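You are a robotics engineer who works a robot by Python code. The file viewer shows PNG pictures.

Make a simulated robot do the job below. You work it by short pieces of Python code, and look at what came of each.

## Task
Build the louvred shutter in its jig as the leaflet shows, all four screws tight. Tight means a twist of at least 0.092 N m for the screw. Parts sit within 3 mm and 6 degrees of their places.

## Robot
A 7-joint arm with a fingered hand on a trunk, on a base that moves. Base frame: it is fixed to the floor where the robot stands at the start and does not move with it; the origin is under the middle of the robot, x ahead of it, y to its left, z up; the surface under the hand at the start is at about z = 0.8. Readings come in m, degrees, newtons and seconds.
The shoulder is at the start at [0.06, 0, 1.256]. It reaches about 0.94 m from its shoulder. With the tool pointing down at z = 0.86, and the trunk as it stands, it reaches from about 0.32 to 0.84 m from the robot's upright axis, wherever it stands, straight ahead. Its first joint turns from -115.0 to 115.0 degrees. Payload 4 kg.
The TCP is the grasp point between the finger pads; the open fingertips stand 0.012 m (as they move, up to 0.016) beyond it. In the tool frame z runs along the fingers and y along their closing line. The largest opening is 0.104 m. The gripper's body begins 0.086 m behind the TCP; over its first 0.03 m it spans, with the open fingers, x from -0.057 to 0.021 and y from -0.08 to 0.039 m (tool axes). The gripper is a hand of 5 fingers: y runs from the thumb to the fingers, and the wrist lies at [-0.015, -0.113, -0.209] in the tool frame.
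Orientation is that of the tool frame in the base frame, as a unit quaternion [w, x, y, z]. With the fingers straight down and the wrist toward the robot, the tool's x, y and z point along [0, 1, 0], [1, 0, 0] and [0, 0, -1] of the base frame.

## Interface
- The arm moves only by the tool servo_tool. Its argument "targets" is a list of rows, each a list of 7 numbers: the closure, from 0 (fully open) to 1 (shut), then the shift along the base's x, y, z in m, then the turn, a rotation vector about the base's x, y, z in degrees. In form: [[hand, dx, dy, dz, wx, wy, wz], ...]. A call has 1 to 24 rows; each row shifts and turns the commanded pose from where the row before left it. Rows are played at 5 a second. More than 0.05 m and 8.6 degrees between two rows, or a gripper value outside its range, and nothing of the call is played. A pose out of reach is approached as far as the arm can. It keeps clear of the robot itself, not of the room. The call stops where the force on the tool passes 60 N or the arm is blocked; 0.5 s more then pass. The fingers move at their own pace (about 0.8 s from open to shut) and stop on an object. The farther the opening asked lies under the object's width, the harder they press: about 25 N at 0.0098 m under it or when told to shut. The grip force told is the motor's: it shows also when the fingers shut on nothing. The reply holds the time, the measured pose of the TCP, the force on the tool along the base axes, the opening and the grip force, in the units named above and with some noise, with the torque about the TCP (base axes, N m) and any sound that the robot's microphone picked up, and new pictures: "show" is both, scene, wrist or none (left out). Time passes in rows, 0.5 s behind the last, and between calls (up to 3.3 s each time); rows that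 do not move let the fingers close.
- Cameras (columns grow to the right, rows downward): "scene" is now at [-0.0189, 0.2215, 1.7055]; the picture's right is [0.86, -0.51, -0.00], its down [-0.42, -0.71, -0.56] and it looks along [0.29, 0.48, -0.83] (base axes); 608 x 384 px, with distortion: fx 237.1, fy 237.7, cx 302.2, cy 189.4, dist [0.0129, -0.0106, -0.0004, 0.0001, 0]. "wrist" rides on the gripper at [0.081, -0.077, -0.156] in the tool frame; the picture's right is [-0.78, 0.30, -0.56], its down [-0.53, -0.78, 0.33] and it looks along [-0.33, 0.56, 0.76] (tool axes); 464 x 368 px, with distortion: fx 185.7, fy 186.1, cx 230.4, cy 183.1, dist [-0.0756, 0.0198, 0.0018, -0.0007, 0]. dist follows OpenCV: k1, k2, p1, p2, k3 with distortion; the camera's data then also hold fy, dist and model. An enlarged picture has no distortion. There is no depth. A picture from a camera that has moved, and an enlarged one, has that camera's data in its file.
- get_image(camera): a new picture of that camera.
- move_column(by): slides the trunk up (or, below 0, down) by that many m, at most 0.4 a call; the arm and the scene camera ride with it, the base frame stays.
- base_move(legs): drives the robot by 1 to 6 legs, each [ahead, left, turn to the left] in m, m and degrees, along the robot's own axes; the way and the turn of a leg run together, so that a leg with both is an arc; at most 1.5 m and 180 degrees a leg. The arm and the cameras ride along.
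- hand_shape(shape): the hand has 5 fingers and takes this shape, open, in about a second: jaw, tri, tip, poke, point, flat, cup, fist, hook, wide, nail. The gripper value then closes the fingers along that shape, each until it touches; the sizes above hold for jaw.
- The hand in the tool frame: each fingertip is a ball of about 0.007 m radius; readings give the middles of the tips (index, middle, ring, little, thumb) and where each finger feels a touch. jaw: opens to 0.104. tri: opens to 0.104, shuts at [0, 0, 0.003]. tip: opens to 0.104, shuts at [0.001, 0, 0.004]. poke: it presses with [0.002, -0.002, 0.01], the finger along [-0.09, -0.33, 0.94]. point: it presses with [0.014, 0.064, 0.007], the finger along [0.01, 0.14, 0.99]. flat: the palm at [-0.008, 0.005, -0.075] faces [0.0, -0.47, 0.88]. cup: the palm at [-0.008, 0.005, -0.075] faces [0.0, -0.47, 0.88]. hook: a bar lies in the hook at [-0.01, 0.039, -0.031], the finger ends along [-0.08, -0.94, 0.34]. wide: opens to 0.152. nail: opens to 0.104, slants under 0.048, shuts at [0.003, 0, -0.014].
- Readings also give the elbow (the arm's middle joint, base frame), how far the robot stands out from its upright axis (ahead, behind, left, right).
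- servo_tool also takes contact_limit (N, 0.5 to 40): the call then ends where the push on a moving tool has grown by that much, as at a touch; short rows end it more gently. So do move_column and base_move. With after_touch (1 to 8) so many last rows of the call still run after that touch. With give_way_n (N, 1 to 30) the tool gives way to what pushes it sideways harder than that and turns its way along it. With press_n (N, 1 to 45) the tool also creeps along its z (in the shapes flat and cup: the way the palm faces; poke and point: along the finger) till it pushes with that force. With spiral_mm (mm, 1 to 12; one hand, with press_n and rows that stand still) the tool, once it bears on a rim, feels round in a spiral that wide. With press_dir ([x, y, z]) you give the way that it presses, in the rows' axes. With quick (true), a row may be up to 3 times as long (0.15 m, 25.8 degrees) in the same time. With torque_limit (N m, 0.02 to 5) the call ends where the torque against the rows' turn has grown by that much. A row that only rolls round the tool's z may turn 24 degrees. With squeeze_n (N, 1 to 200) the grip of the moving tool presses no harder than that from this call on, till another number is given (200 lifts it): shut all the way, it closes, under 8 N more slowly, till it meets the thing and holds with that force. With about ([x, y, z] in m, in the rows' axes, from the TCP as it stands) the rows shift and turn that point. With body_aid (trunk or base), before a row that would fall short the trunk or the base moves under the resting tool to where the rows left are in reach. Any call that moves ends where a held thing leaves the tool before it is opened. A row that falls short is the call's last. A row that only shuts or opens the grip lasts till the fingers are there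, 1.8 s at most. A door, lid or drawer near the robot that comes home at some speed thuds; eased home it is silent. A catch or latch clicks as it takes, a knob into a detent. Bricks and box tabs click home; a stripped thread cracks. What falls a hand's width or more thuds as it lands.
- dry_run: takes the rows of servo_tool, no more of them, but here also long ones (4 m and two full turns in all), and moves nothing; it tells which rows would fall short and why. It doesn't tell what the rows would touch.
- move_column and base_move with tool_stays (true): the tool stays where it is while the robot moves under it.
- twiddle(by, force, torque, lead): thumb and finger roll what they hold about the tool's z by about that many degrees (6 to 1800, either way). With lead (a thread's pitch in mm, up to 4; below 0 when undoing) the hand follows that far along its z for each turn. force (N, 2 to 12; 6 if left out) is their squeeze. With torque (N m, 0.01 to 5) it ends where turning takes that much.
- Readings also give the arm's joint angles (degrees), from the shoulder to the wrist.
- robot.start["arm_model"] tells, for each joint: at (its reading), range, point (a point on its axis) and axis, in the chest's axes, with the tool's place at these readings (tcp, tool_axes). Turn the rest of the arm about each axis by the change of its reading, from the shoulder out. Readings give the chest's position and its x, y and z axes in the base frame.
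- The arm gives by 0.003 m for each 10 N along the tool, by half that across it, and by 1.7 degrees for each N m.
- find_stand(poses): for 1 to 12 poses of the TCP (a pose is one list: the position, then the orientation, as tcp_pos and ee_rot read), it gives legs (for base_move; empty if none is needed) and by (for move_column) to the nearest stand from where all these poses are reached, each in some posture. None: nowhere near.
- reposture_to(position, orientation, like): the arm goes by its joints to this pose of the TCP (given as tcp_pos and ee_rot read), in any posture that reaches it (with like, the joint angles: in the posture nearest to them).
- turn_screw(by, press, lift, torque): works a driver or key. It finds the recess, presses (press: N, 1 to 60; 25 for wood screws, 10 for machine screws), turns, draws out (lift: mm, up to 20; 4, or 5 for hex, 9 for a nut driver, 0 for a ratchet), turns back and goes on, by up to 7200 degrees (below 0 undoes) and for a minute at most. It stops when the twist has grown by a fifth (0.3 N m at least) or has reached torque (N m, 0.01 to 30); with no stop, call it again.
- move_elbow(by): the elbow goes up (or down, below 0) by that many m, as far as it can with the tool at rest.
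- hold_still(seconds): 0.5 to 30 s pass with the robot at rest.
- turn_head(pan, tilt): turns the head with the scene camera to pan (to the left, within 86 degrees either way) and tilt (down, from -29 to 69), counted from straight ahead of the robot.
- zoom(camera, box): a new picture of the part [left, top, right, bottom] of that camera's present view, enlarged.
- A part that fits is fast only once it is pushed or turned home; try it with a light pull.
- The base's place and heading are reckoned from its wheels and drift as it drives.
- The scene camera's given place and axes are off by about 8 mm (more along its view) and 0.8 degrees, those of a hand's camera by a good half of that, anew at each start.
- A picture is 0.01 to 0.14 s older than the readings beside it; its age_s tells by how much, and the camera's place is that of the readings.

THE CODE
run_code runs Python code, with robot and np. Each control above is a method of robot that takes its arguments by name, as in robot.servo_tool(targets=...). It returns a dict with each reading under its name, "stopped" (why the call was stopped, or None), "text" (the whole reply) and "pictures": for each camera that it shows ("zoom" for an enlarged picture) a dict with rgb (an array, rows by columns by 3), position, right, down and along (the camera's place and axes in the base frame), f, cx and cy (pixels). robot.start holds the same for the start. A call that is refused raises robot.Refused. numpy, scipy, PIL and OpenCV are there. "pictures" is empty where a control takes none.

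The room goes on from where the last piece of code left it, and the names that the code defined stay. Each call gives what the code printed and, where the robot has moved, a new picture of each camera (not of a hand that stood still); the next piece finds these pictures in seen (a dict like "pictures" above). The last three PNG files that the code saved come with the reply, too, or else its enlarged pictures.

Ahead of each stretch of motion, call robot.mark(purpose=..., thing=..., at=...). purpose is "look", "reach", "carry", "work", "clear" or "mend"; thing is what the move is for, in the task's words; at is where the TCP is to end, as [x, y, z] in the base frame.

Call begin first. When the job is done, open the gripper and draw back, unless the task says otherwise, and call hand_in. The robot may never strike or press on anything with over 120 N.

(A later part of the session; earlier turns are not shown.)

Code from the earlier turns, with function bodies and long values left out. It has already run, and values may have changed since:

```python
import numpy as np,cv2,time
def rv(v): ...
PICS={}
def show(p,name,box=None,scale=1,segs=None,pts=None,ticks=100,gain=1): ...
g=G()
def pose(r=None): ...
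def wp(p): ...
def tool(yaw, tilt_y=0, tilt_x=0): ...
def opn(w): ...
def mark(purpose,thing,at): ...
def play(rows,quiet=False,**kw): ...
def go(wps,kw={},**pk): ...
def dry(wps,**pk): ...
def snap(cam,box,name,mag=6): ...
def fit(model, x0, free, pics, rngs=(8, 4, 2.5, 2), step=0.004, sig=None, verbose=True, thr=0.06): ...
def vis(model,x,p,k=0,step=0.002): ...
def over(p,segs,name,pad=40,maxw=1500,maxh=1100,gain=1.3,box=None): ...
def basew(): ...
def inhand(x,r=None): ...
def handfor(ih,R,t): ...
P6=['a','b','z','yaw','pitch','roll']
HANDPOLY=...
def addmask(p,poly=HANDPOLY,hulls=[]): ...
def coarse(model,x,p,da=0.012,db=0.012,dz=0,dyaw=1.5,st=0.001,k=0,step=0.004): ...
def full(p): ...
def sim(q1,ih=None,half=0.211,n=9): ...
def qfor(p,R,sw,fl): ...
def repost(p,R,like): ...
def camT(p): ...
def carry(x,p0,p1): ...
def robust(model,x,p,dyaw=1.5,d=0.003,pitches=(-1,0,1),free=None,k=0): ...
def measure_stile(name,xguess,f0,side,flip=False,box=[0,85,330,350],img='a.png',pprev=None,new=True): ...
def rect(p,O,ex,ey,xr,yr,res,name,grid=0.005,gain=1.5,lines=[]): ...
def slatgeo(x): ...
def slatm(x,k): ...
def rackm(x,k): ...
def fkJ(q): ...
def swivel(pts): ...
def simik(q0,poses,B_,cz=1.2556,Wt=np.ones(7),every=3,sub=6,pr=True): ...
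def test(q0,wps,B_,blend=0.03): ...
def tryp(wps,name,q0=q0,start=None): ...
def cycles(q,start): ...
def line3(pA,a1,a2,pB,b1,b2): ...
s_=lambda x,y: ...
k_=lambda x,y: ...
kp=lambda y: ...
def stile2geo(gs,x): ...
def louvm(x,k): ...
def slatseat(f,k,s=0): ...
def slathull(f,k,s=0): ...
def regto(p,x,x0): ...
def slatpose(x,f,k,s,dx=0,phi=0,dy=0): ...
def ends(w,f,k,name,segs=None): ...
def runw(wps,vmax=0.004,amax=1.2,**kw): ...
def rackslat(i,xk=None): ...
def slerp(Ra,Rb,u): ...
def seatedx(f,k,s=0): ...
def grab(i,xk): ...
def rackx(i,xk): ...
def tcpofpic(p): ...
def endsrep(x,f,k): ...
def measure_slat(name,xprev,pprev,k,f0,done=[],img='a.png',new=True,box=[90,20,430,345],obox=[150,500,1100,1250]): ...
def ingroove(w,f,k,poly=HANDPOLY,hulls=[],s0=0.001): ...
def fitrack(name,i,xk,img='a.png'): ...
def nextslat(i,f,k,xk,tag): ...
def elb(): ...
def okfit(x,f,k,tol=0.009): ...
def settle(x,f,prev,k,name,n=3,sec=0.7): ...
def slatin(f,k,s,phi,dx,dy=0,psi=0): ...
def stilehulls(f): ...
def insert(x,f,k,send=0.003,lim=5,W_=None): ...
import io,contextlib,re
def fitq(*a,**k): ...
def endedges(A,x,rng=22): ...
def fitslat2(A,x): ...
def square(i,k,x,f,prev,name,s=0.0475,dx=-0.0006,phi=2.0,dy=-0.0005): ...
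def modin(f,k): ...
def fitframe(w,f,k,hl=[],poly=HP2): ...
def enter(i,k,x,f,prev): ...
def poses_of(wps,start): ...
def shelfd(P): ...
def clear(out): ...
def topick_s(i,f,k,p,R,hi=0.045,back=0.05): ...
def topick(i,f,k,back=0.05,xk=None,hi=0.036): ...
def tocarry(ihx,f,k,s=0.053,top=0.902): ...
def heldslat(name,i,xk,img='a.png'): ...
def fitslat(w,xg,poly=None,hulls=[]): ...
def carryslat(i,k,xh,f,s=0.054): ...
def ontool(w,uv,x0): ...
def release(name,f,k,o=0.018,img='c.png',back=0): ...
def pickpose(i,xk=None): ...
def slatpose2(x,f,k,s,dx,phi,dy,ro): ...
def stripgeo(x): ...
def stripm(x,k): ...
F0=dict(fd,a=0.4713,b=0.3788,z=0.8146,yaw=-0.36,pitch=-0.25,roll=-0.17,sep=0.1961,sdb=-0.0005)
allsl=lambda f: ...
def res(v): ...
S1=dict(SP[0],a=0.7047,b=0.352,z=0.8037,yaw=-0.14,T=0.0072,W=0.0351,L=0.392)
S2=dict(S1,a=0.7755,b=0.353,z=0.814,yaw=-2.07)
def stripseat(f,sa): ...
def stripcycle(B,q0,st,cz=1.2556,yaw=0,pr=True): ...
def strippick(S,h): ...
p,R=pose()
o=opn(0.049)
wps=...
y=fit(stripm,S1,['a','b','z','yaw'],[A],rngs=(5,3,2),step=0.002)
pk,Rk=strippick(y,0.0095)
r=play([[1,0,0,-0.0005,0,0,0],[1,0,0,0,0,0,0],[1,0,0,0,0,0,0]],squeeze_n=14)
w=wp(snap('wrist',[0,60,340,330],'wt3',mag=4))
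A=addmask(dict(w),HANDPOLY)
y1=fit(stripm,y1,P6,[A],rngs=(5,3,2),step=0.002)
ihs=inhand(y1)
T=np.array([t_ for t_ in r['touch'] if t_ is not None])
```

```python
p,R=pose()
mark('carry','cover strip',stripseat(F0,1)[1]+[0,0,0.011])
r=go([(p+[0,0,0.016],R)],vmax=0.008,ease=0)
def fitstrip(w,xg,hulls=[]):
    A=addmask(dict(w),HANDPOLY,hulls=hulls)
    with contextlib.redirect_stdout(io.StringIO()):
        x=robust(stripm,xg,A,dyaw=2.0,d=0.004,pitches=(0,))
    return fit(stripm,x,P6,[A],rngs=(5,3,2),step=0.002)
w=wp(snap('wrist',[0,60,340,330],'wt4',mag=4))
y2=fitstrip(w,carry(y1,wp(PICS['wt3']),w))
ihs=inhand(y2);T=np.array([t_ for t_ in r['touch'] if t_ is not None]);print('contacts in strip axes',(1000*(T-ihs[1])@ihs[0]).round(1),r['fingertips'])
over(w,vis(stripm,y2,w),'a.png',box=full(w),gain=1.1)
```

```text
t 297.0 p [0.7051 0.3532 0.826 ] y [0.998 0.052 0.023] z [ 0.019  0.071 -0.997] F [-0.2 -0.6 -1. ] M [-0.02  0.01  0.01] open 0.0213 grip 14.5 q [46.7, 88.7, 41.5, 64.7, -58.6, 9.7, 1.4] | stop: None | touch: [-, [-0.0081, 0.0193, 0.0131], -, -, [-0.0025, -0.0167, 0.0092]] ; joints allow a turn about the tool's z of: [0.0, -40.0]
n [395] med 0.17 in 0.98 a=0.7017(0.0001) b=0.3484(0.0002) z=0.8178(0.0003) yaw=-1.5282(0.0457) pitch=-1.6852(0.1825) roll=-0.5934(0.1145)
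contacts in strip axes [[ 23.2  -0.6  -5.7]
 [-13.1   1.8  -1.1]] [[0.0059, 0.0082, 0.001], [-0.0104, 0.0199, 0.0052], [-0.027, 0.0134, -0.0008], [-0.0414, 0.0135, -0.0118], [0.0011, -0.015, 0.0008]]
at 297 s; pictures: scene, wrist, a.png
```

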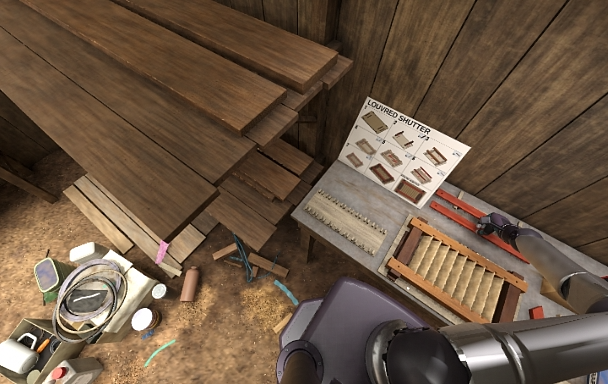

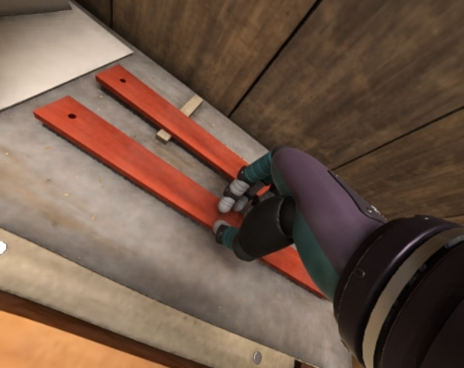

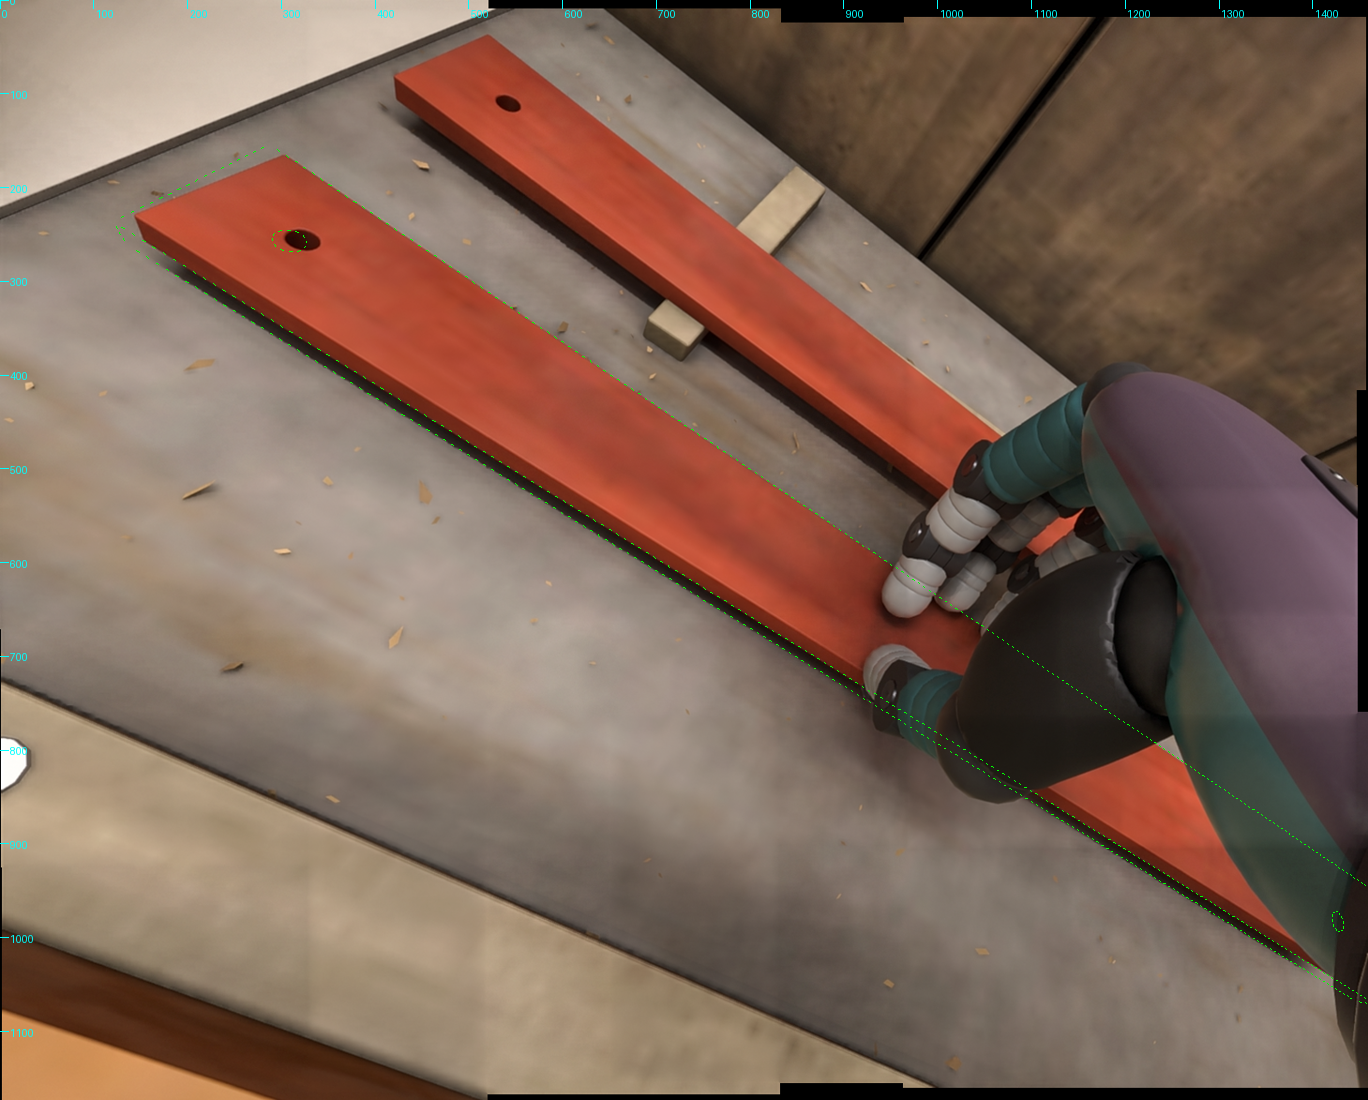

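```python
p,R=pose()
mark('mend','cover strip',p+[0,0,-0.006])
r=go([(p+[0,0,-0.0085],R)],kw=dict(contact_limit=2),vmax=0.003,ease=0)
r=play([[opn(0.047),0,0,0,0,0,0]])
w=wp(snap('wrist',[0,60,340,330],'wt5',mag=4))
y3=fitstrip(w,dict(y1,yaw=-1))
over(w,vis(stripm,y3,w),'a.png',box=full(w),gain=1.1)
```

```text
t 298.5 p [0.7059 0.3546 0.8192] y [0.998 0.052 0.023] z [ 0.019  0.071 -0.997] F [0.7 0.9 1. ] M [ 0.    0.   -0.03] open 0.021 grip 13.7 q [46.4, 89.5, 41.3, 64.0, -58.6, 9.2, 1.2] | stop: stopped in row 3: the force on the tool changed by as much as was asked; the commanded pose now lies on the row's line, as far along as the tool got | touch: [-, [-0.0082, 0.0186, 0.0135], -, -, [-0.0025, -0.016, 0.0089]] ; joints allow a turn about the tool's z of: [0.0, -30.0] ; stopped in row 3: the force on the tool changed by as much as was asked; the commanded pose now lies on the row's line, as far along as the tool got
t 299.5 p [0.7058 0.3543 0.8193] y [0.998 0.052 0.023] z [ 0.019  0.071 -0.997] F [-1.2  0.3  0.6] M [-0.03 -0.03  0.04] open 0.0456 grip 0.1 q [46.5, 89.5, 41.3, 64.0, -58.6, 9.3, 1.1] | stop: None | mean force: [0.43, -0.05, -0.19] ; joints allow a turn about the tool's z of: [0.0, -30.0]
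n [437] med 0.06 in 0.99 a=0.7050(0.0001) b=0.3516(0.0002) z=0.8028(0.0002) yaw=-0.7198(0.0390) pitch=-0.0577(0.1353) roll=-0.0658(0.0938)
at 300 s; pictures: scene, wrist, a.png
```

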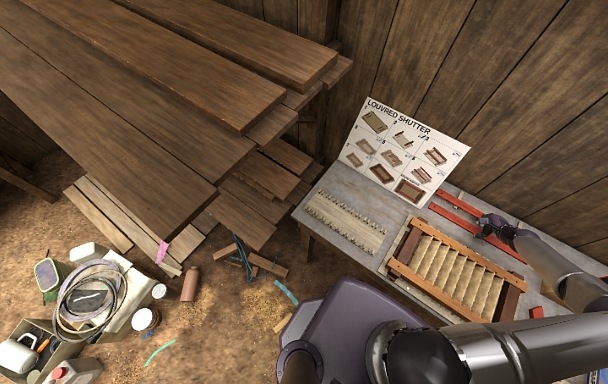

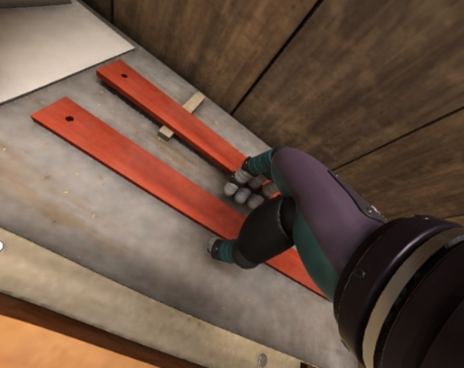

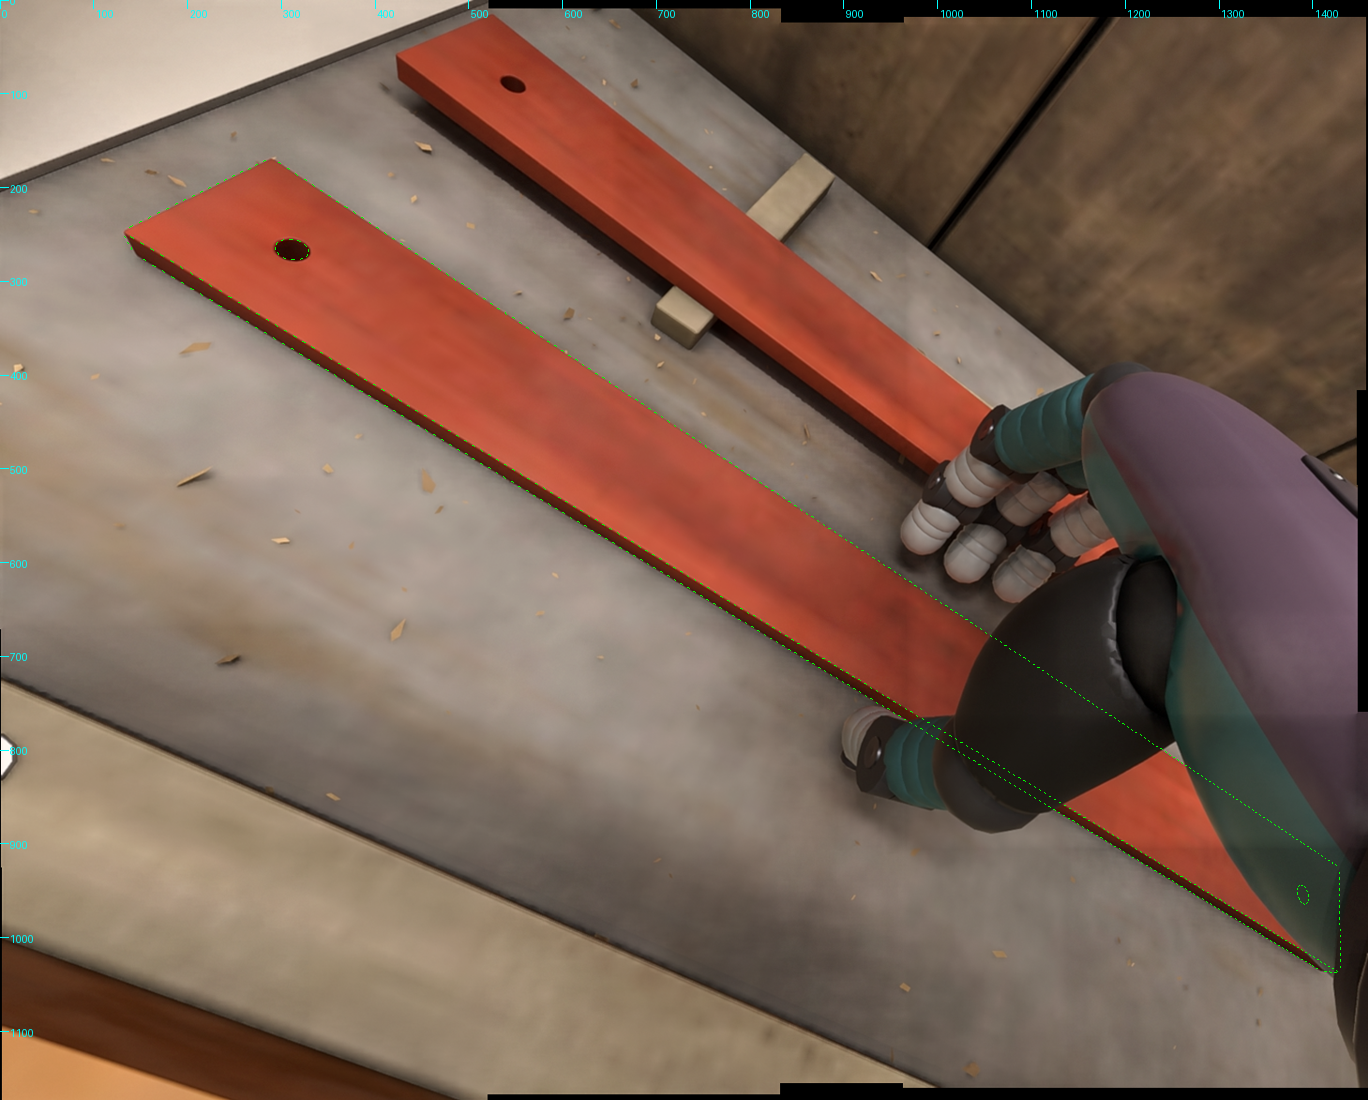

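```python
S1=dict(S1,a=y3['a'],b=y3['b'],yaw=y3['yaw'])
A=addmask(dict(w),HANDPOLY);y=coarse(stripm,S2,A,0.004,0.004,dz=0.003,dyaw=0.5,step=0.006);y=fit(stripm,y,['a','b','z','yaw'],[A],rngs=(4,2),step=0.002,sig=dict(b=0.002))
def strippick(S,h,ty=4,tx=-1.5):
    R=tool(S['yaw']+3.0,ty,tx);return np.array([S['a'],S['b'],S['z']+h])-R@[-0.003,0,0],R
pk,Rk=strippick(y,0.007,6,-2.0);p,R=pose();o=opn(0.049)
wps=[(p+[0,0,0.026],R,o),(pk+[-0.008,0,0.028],Rk,o),(pk+[0,0,0.012],Rk,o)]
mark('reach','cover strip',pk)
r=go(wps,blend=0.012,vmax=0.03)
w=wp(snap('wrist',[0,60,340,330],'wu1',mag=4));A=addmask(dict(w),HANDPOLY)
y=fit(stripm,y,['a','b','z','yaw'],[A],rngs=(6,3,2),step=0.002)
over(w,vis(stripm,y,w),'a.png',box=full(w),gain=1.1);print(strippick(y,0.007)[0]-pose()[0])
```

```text
n [304] med 0.19 in 0.99 a=0.7759(0.0002) b=0.3518(0.0001) z=0.8136(0.0002) yaw=-1.9528(0.0233)
t 301.3 p [0.7749 0.3567 0.833 ] y [0.999 0.019 0.037] z [ 0.035  0.104 -0.994] F [ 0.9 -0.4  0.1] M [0. 0. 0.] open 0.0483 grip 0.0 q [40.9, 97.5, 54.0, 44.8, -53.4, 21.1, -10.6] | stop: None | joints allow a turn about the tool's z of: [0.0, -30.0]
n [408] med 0.15 in 0.99 a=0.7764(0.0001) b=0.3530(0.0001) z=0.8135(0.0001) yaw=-1.9764(0.0074)
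[ 0.0014 -0.0007 -0.0123]
at 301 s; pictures: scene, wrist, a.png
```

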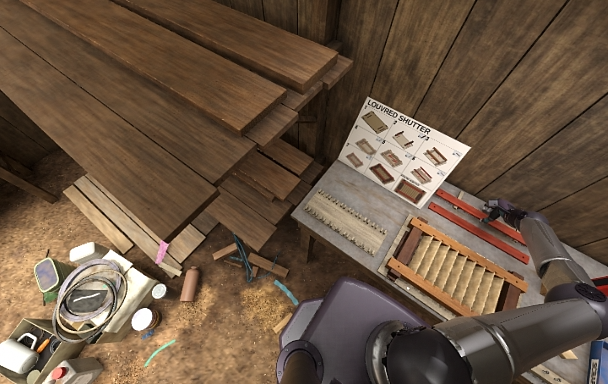

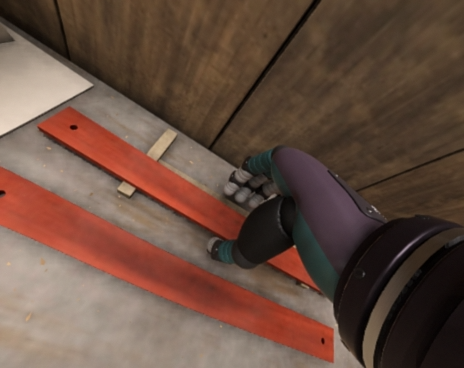

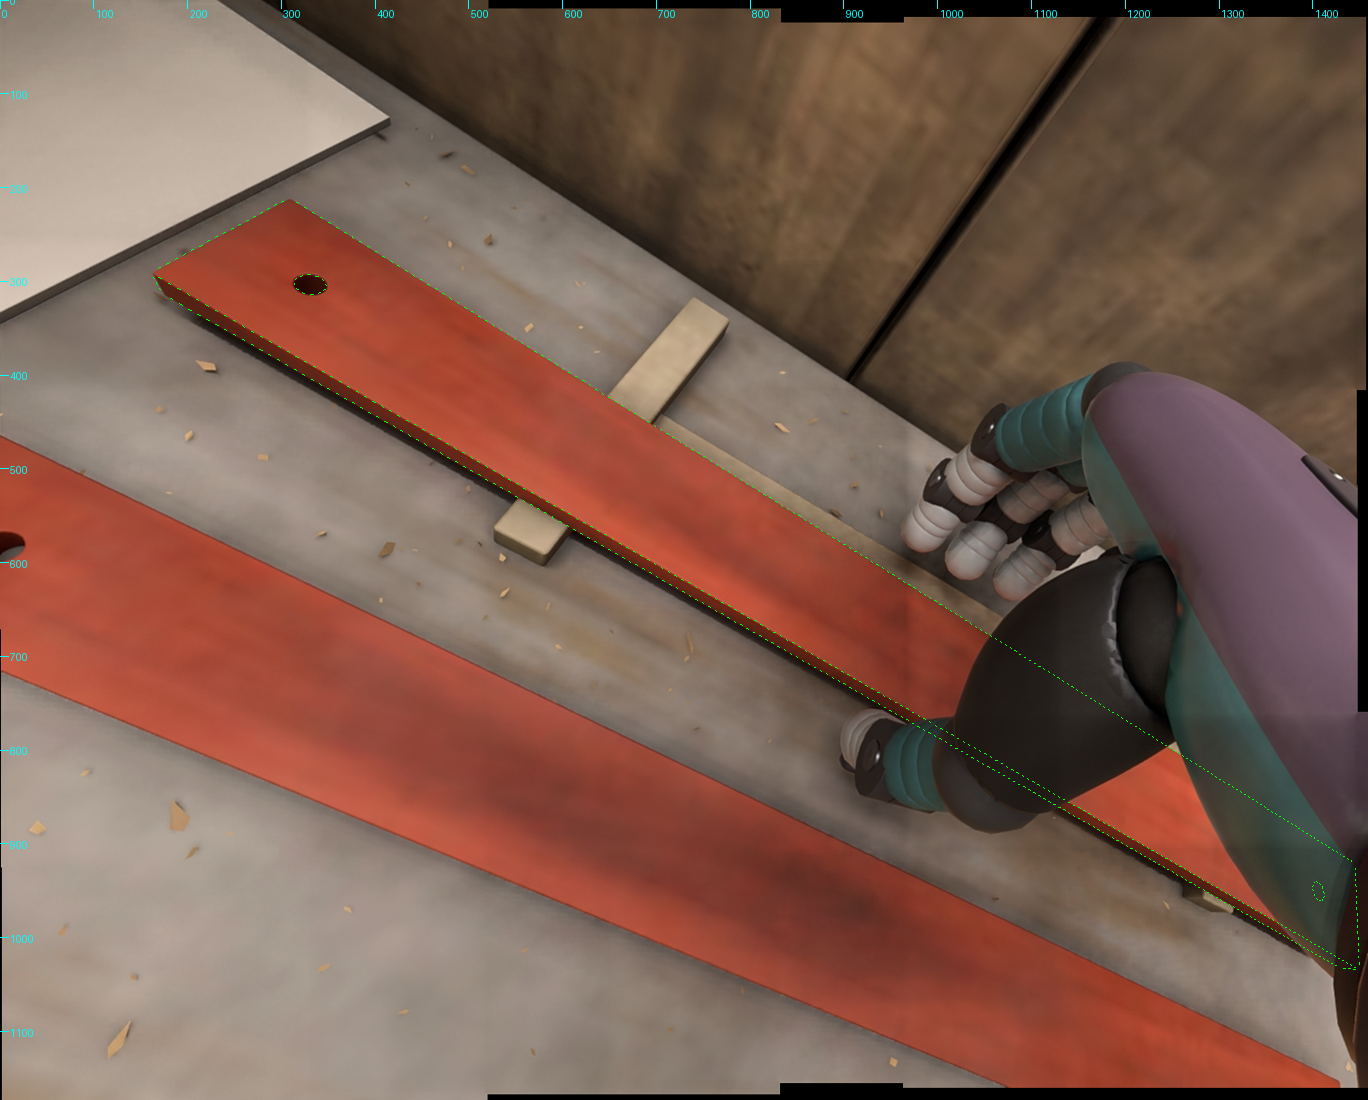

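```python
pk,Rk=strippick(y,0.0052,6,-2.0)
r=go([(pk,Rk)],kw=dict(contact_limit=2.5),vmax=0.004,ease=0)
print('height over strip bottom',pose()[0][2]-y['z'])
r=play([[1,0,0,0,0,0,0]],squeeze_n=9)
print(r['fingertips'])
w=wp(snap('wrist',[0,60,340,330],'wu2',mag=4));y1=fitstrip(w,y)
ihs=inhand(y1);T=np.array([t_ for t_ in r['touch'] if t_ is not None]);print('contacts in strip axes',(1000*(T-ihs[1])@ihs[0]).round(1))
over(w,vis(stripm,y1,w),'a.png',box=full(w),gain=1.1)
```

```text
t 302.5 p [0.7767 0.3525 0.8205] y [0.999 0.012 0.034] z [ 0.033  0.107 -0.994] F [ 0.2 -0.1  0.4] M [ 0.   -0.04 -0.06] open 0.0483 grip 0.1 q [40.1, 99.6, 54.7, 42.0, -52.9, 21.2, -12.3] | stop: None | joints allow a turn about the tool's z of: [0.0, -30.0]
height over strip bottom 0.007023935497064926
t 304.2 p [0.7766 0.3528 0.8201] y [0.999 0.014 0.036] z [ 0.034  0.108 -0.994] F [-0.7 -0.   0.1] M [ 0.05 -0.    0.01] open 0.0303 grip 9.2 q [40.1, 99.6, 54.8, 42.0, -52.9, 21.2, -12.4] | stop: None | mean force: [0.05, -0.24, 0.2] ; touch: [[0.0069, 0.0166, 0.0032], [-0.0111, 0.0147, 0.0047], [-0.0273, 0.0144, -0.0004], -, [-0.0006, -0.0191, 0.0035]] ; joints allow a turn about the tool's z of: [0.0, -30.0]
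[[0.0062, 0.0223, 0.0043], [-0.0114, 0.0207, 0.0041], [-0.0272, 0.0201, 0.0002], [-0.0429, 0.0187, -0.0126], [0.0014, -0.0248, 0.0033]]
n [398] med 0.08 in 0.97 a=0.7734(0.0001) b=0.3522(0.0002) z=0.8128(0.0003) yaw=-3.5140(0.0463) pitch=0.7704(0.1465) roll=-0.0155(0.1025)
contacts in strip axes [[ 19.2   9.2   5.7]
 [ 18.8  -8.6   2.2]
 [ 19.6 -25.3   5.5]
 [-15.8  -0.9   2.8]]
at 304 s; pictures: scene, wrist, a.png
```

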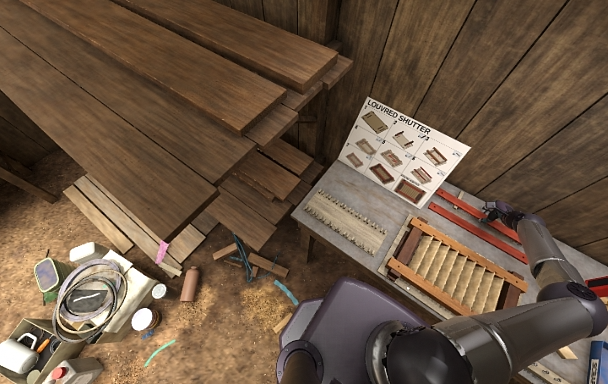

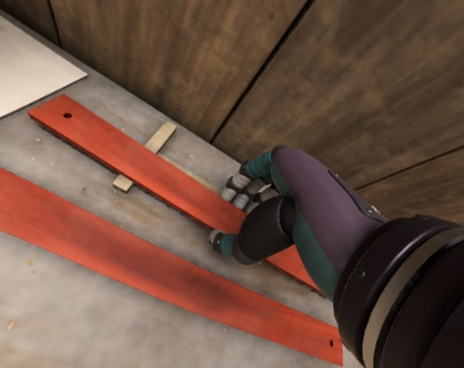

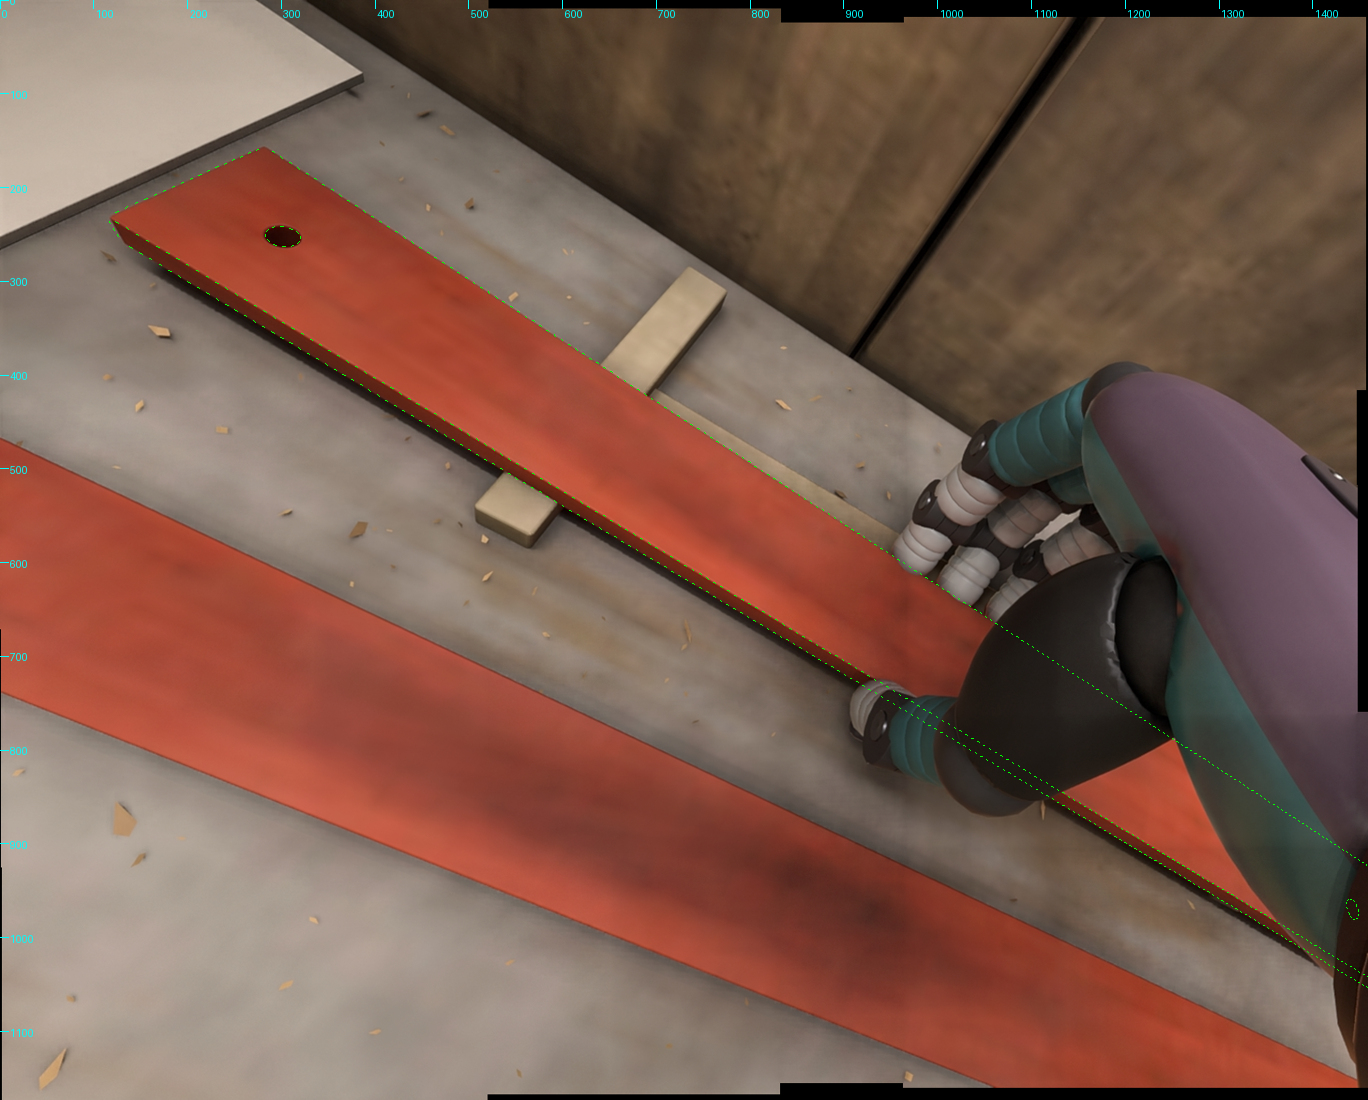

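```python
p,R=pose()
mark('carry','cover strip',stripseat(F0,-1)[1]+[0,0,0.007])
r=go([(p+[-0.002,0,0.018],R)],vmax=0.009,ease=0)
w=wp(snap('wrist',[0,60,340,330],'wu3',mag=4));y2=fitstrip(w,carry(y1,wp(PICS['wu2']),w))
ihs=inhand(y2);T=np.array([t_ for t_ in r['touch'] if t_ is not None]);print('contacts in strip axes',(1000*(T-ihs[1])@ihs[0]).round(1),r['fingertips'])
over(w,vis(stripm,y2,w),'a.png',box=full(w),gain=1.1,maxw=1000)
```

```text
t 305.3 p [0.7748 0.353  0.8375] y [0.999 0.01  0.035] z [ 0.034  0.105 -0.994] F [ 0.1  1.  -1.1] M [-0.01 -0.03 -0.01] open 0.0304 grip 9.1 q [41.0, 96.7, 53.0, 45.3, -52.9, 20.8, -9.8] | stop: None | touch: [[0.0073, 0.0176, 0.0032], [-0.0113, 0.0159, 0.0046], [-0.0268, 0.0143, 0.0003], -, [-0.0001, -0.019, 0.0028]] ; joints allow a turn about the tool's z of: [0.0, -30.0]
n [392] med 0.08 in 0.98 a=0.7734(0.0001) b=0.3509(0.0002) z=0.8313(0.0003) yaw=-3.7533(0.0447) pitch=1.0660(0.1463) roll=-1.1646(0.0963)
contacts in strip axes [[ 18.3  10.9   5. ]
 [ 18.1  -7.4   1.2]
 [ 17.6 -23.4   3.5]
 [-17.6   0.8   2.5]] [[0.0062, 0.0223, 0.0043], [-0.0114, 0.0207, 0.0041], [-0.0272, 0.0201, 0.0002], [-0.0429, 0.0187, -0.0126], [0.0014, -0.0248, 0.0033]]
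at 305 s; pictures: scene, wrist, a.png
```

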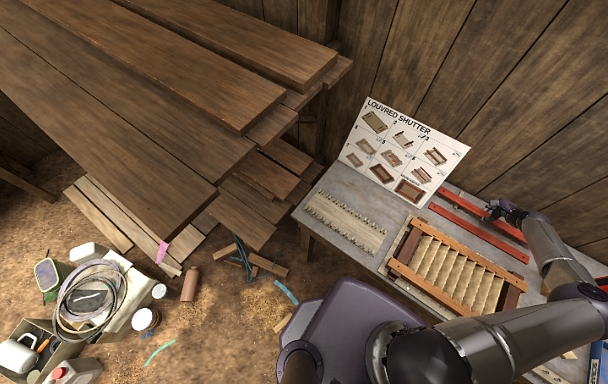

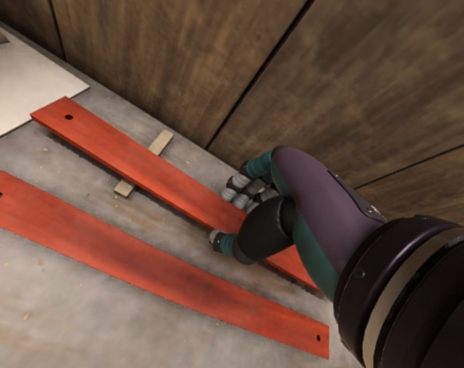

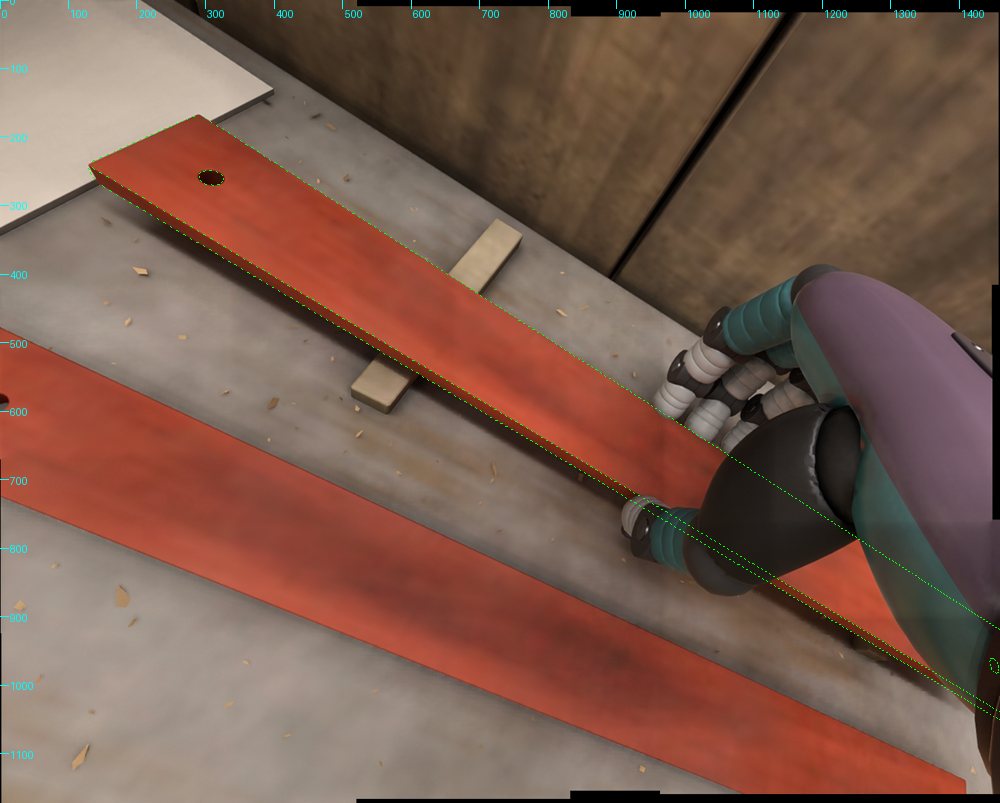

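```python
import inspect
print(F0); print(y2); print(S1); print(ihs)
print(pose()); print(basew()); print(g.last['text'])
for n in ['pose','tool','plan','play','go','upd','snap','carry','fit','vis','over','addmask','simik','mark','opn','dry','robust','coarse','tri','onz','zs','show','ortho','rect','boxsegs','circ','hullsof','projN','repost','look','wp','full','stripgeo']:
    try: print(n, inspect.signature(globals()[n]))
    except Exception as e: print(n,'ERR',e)
a=robot.get_image(camera='scene'); b=robot.get_image(camera='wrist')
from PIL import Image
Image.fromarray(a['pictures']['scene']['rgb']).resize((1216,768),Image.LANCZOS).save('s.png')
Image.fromarray(b['pictures']['wrist']['rgb']).resize((928,736),Image.LANCZOS).save('w.png')
```

```text
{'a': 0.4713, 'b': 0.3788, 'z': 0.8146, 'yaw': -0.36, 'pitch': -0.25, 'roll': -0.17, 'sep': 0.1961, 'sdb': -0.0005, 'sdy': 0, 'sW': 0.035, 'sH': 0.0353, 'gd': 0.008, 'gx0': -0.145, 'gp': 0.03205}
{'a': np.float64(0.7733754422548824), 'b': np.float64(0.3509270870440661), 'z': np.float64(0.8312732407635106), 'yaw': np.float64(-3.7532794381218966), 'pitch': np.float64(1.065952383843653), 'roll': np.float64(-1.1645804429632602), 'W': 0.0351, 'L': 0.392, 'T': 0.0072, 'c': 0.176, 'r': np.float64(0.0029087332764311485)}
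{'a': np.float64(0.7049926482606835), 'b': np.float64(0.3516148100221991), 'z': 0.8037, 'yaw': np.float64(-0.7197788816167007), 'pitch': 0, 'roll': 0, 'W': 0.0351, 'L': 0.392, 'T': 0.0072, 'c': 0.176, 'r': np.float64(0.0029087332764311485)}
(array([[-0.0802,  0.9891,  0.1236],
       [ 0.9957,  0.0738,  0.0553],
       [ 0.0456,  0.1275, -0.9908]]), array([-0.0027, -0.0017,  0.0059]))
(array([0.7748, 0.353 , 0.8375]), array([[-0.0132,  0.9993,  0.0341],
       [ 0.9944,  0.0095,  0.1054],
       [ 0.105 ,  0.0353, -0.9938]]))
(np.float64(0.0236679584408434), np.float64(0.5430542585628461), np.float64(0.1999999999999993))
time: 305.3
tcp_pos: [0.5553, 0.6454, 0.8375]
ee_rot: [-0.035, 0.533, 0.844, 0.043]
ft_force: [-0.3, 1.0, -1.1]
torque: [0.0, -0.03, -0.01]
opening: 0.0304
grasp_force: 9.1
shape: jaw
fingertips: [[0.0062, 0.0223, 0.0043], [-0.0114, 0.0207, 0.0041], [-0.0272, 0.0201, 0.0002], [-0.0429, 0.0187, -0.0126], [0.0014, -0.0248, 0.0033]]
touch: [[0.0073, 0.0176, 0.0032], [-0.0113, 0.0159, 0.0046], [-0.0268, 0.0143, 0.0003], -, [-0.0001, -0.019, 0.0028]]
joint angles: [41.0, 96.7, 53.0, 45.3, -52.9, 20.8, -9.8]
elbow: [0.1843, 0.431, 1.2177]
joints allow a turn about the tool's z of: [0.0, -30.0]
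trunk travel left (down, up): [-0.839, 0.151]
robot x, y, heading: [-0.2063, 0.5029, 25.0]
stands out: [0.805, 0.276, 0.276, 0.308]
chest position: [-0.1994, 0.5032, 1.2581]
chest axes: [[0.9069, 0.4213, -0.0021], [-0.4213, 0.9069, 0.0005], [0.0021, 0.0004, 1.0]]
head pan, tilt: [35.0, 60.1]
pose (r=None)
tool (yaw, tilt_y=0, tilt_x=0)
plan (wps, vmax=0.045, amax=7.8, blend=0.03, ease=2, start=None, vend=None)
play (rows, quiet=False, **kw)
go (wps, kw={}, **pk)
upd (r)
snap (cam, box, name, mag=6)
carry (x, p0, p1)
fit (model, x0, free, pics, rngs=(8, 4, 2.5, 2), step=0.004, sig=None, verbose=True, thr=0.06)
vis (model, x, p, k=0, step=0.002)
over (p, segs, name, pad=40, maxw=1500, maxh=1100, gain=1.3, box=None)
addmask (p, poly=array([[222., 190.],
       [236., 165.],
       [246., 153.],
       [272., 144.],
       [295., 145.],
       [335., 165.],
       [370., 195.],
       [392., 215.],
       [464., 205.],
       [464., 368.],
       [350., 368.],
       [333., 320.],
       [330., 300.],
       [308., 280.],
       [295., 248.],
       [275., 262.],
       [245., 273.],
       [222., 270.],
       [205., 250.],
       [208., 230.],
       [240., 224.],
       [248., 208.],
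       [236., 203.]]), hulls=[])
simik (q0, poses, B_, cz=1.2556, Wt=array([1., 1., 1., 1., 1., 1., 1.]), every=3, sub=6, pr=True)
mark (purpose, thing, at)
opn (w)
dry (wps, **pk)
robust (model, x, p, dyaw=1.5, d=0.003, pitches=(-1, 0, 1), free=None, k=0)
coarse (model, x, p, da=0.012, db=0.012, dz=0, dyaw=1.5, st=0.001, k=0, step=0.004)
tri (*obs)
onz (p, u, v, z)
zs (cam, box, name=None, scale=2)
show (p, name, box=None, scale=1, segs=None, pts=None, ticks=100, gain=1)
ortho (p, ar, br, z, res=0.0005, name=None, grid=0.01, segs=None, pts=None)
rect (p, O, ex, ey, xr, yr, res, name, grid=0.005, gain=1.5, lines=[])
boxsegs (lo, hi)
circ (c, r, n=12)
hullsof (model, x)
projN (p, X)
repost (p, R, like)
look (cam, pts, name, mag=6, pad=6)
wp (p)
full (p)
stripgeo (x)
at 305 s; pictures: s.png, w.png
```

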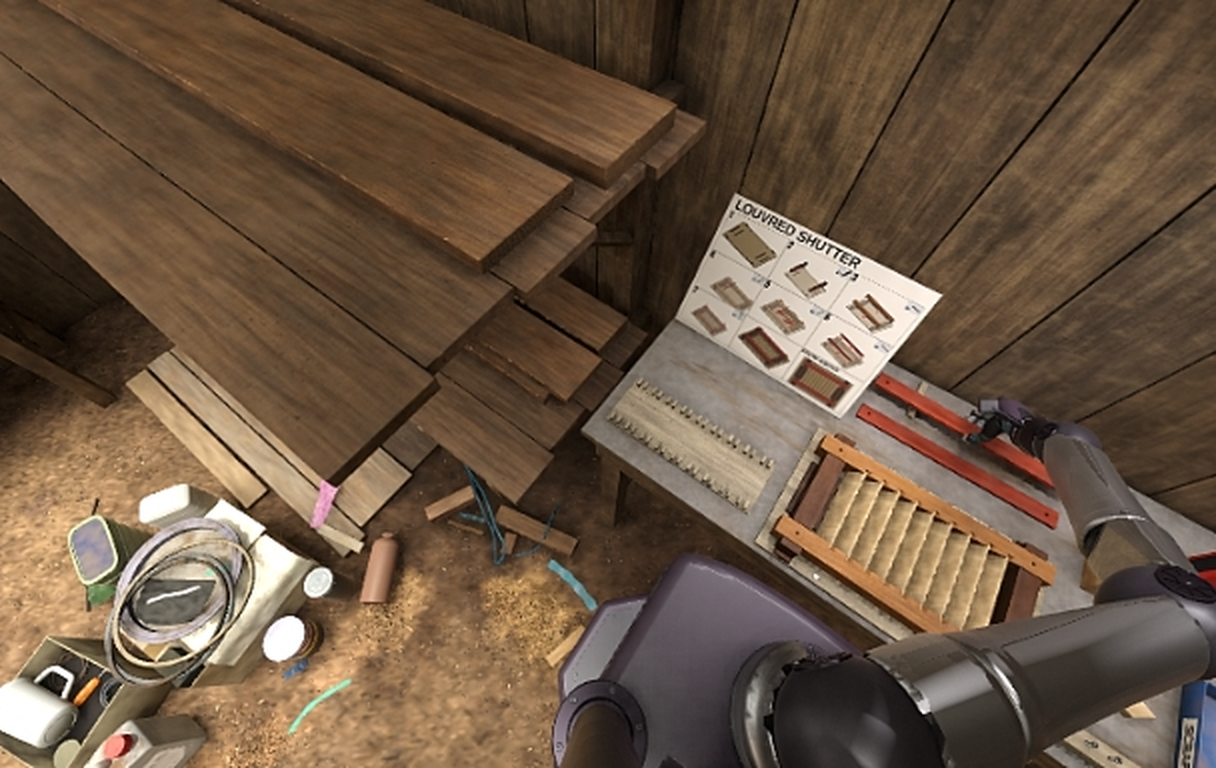

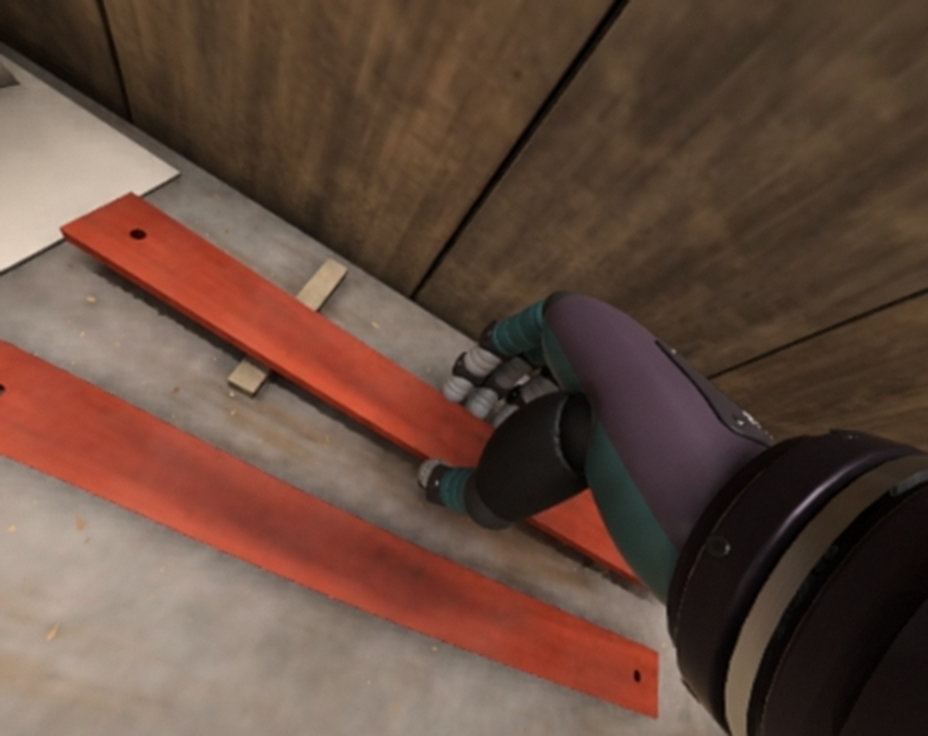

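```python
Rs,ts=stripseat(F0,-1)
print(ts)
pT,RT=handfor(ihs,Rs,ts+[0,0,0.014])
print(pT,RT.round(3))
p0,R0=pose()
wps=[(p0+[-0.025,0,0.035],slerp(R0,RT,0.15)),(np.array([0.62,0.36,0.895]),slerp(R0,RT,0.5)),(pT+[0.05,-0.003,0.018],RT),(pT,RT)]
q0=np.array(g.last['joint_angles']) if 'joint_angles' in g.last else None
print(g.last.keys())
print(dry(wps))
```

```text
[0.3731 0.3798 0.8495]
[0.3743 0.3818 0.8698] [[-0.075  0.996  0.051]
 [ 0.99   0.068  0.124]
 [ 0.12   0.059 -0.991]]
dict_keys(['stopped', 'text', 'time', 'tcp_pos', 'ee_rot', 'ft_force', 'torque', 'opening', 'grasp_force', 'shape', 'fingertips', 'touch', 'joint angles', 'elbow', "joints allow a turn about the tool's z of", 'trunk travel left (down, up)', 'robot x, y, heading', 'stands out', 'chest position', 'chest axes', 'head pan, tilt', 'pictures'])
12 every row is in reach
fingertips at the last pose, as now bent (base frame): [[0.195, 0.521, 0.868], [0.203, 0.505, 0.866], [0.21, 0.49, 0.867], [0.217, 0.475, 0.877], [0.158, 0.494, 0.865]]
None
at 305 s; pictures: scene, wrist
```

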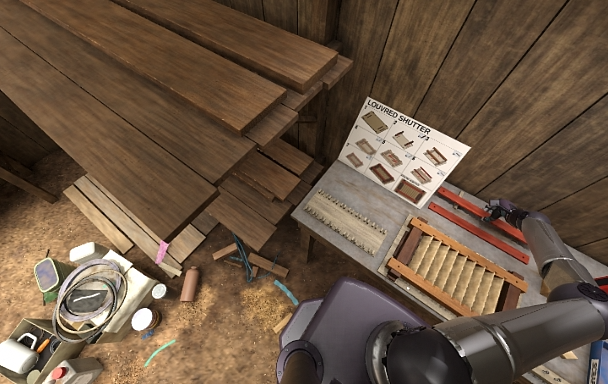

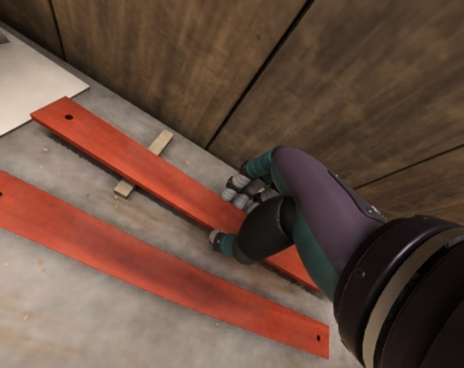

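```python
np.set_printoptions(precision=4,suppress=True)
for j in range(3,7):
    H=np.array(slathull(F0,j)); 
    H=H.reshape(-1,3)
    top=H[np.argsort(-H[:,2])[:4]]
    print(j,top.tolist())
pS,RS=handfor(ihs,Rs,ts)
for t_ in g.last['fingertips']: print(pS+RS@np.array(t_))
print(ts)
```

```text
3 [[0.5598554131473433, 0.33906894731637677, 0.8477333900856304], [0.3818645205537873, 0.3406927121712235, 0.8469552246498946], [0.5598259755703413, 0.33369340997911145, 0.8432497830818079], [0.3818350829767853, 0.3353171748339582, 0.842471617646072]]
4 [[0.5600572019419316, 0.37111817099748917, 0.8476382968660892], [0.38206630934837565, 0.3727419358523359, 0.8468601314303533], [0.5600277643649297, 0.36574263366022386, 0.8431546898622666], [0.3820368717713737, 0.3673663985150706, 0.8423765244265308]]
5 [[0.5602589907365201, 0.4031673946786015, 0.8475432036465479], [0.3822680981429641, 0.40479115953344824, 0.8467650382108121], [0.5602295531595182, 0.3977918573413362, 0.8430595966427253], [0.3822386605659621, 0.39941562219618293, 0.8422814312069895]]
6 [[0.5604607795311085, 0.435216618359714, 0.8474481104270066], [0.38246988693755246, 0.4368403832145607, 0.8466699449912708], [0.5604313419541065, 0.42984108102244867, 0.8429645034231841], [0.3824404493605505, 0.4314648458772954, 0.8421863379874482]]
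[0.3962 0.39   0.8536]
[0.3959 0.3724 0.8516]
[0.3963 0.3562 0.8535]
[0.3954 0.339  0.8642]
[0.3496 0.3819 0.8512]
[0.3731 0.3798 0.8495]
at 305 s; pictures: none, as the robot has not moved
```

```python
tilt=rv(np.array([0,-4.0,0]))
edge=ts+Rs@np.array([-0.0175,0,0])
def seat_t(Rs,ts,tilt):
    edge=ts+Rs@np.array([-0.0175,0,0]);return tilt@Rs, edge+tilt@(ts-edge)
Rs2,ts2=seat_t(Rs,ts,tilt)
print(Rs2[:,0],ts2)
pT,RT=handfor(ihs,Rs2,ts2+[0,0,0.012])
p0,R0=pose()
wps=[(p0+[-0.025,0,0.035],slerp(R0,RT,0.15)),(np.array([0.62,0.36,0.895]),slerp(R0,RT,0.5)),(pT+[0.05,-0.003,0.018],RT),(pT,RT)]
dry(wps)
mark('carry','cover strip',pT-[0,0,0.012])
r=go(wps,vmax=0.035)
print(r['stopped'],r['touch'],r['opening'],r['joint angles'],pose())
w=snap('wrist',[0,60,340,330],'wv1',4)
```

```text
[ 0.9972 -0.0063  0.0741] [0.3731 0.3798 0.8507]
12 every row is in reach
fingertips at the last pose, as now bent (base frame): [[0.195, 0.52, 0.869], [0.203, 0.505, 0.867], [0.21, 0.489, 0.868], [0.216, 0.474, 0.878], [0.158, 0.494, 0.863]]
t 309.5 p [0.3723 0.3835 0.8704] y [0.99  0.069 0.125] z [ 0.116  0.127 -0.985] F [ 0.9 -0.3 -0.9] M [ 0.   -0.02  0.04] open 0.0303 grip 9.1 q [66.1, 66.1, 10.4, 125.0, -57.6, -40.3, -10.6] | stop: None | touch: [[0.0069, 0.0162, 0.0042], [-0.0101, 0.0162, 0.004], [-0.0265, 0.0151, -0.0004], -, [0.0, -0.0185, 0.0031]] ; joints allow a turn about the tool's z of: [360.0, -290.0]
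None [[0.0069, 0.0162, 0.0042], [-0.0101, 0.0162, 0.004], [-0.0265, 0.0151, -0.0004], None, [0.0, -0.0185, 0.0031]] 0.0303 [66.1, 66.1, 10.4, 125.0, -57.6, -40.3, -10.6] (array([0.3723, 0.3835, 0.8704]), array([[-0.0835,  0.9897,  0.1159],
       [ 0.9896,  0.0687,  0.1267],
       [ 0.1174,  0.1252, -0.9852]]))
at 309 s; pictures: scene, wrist, 2008_zoom.png, 2009_zoom.png, 2010_zoom.png
```

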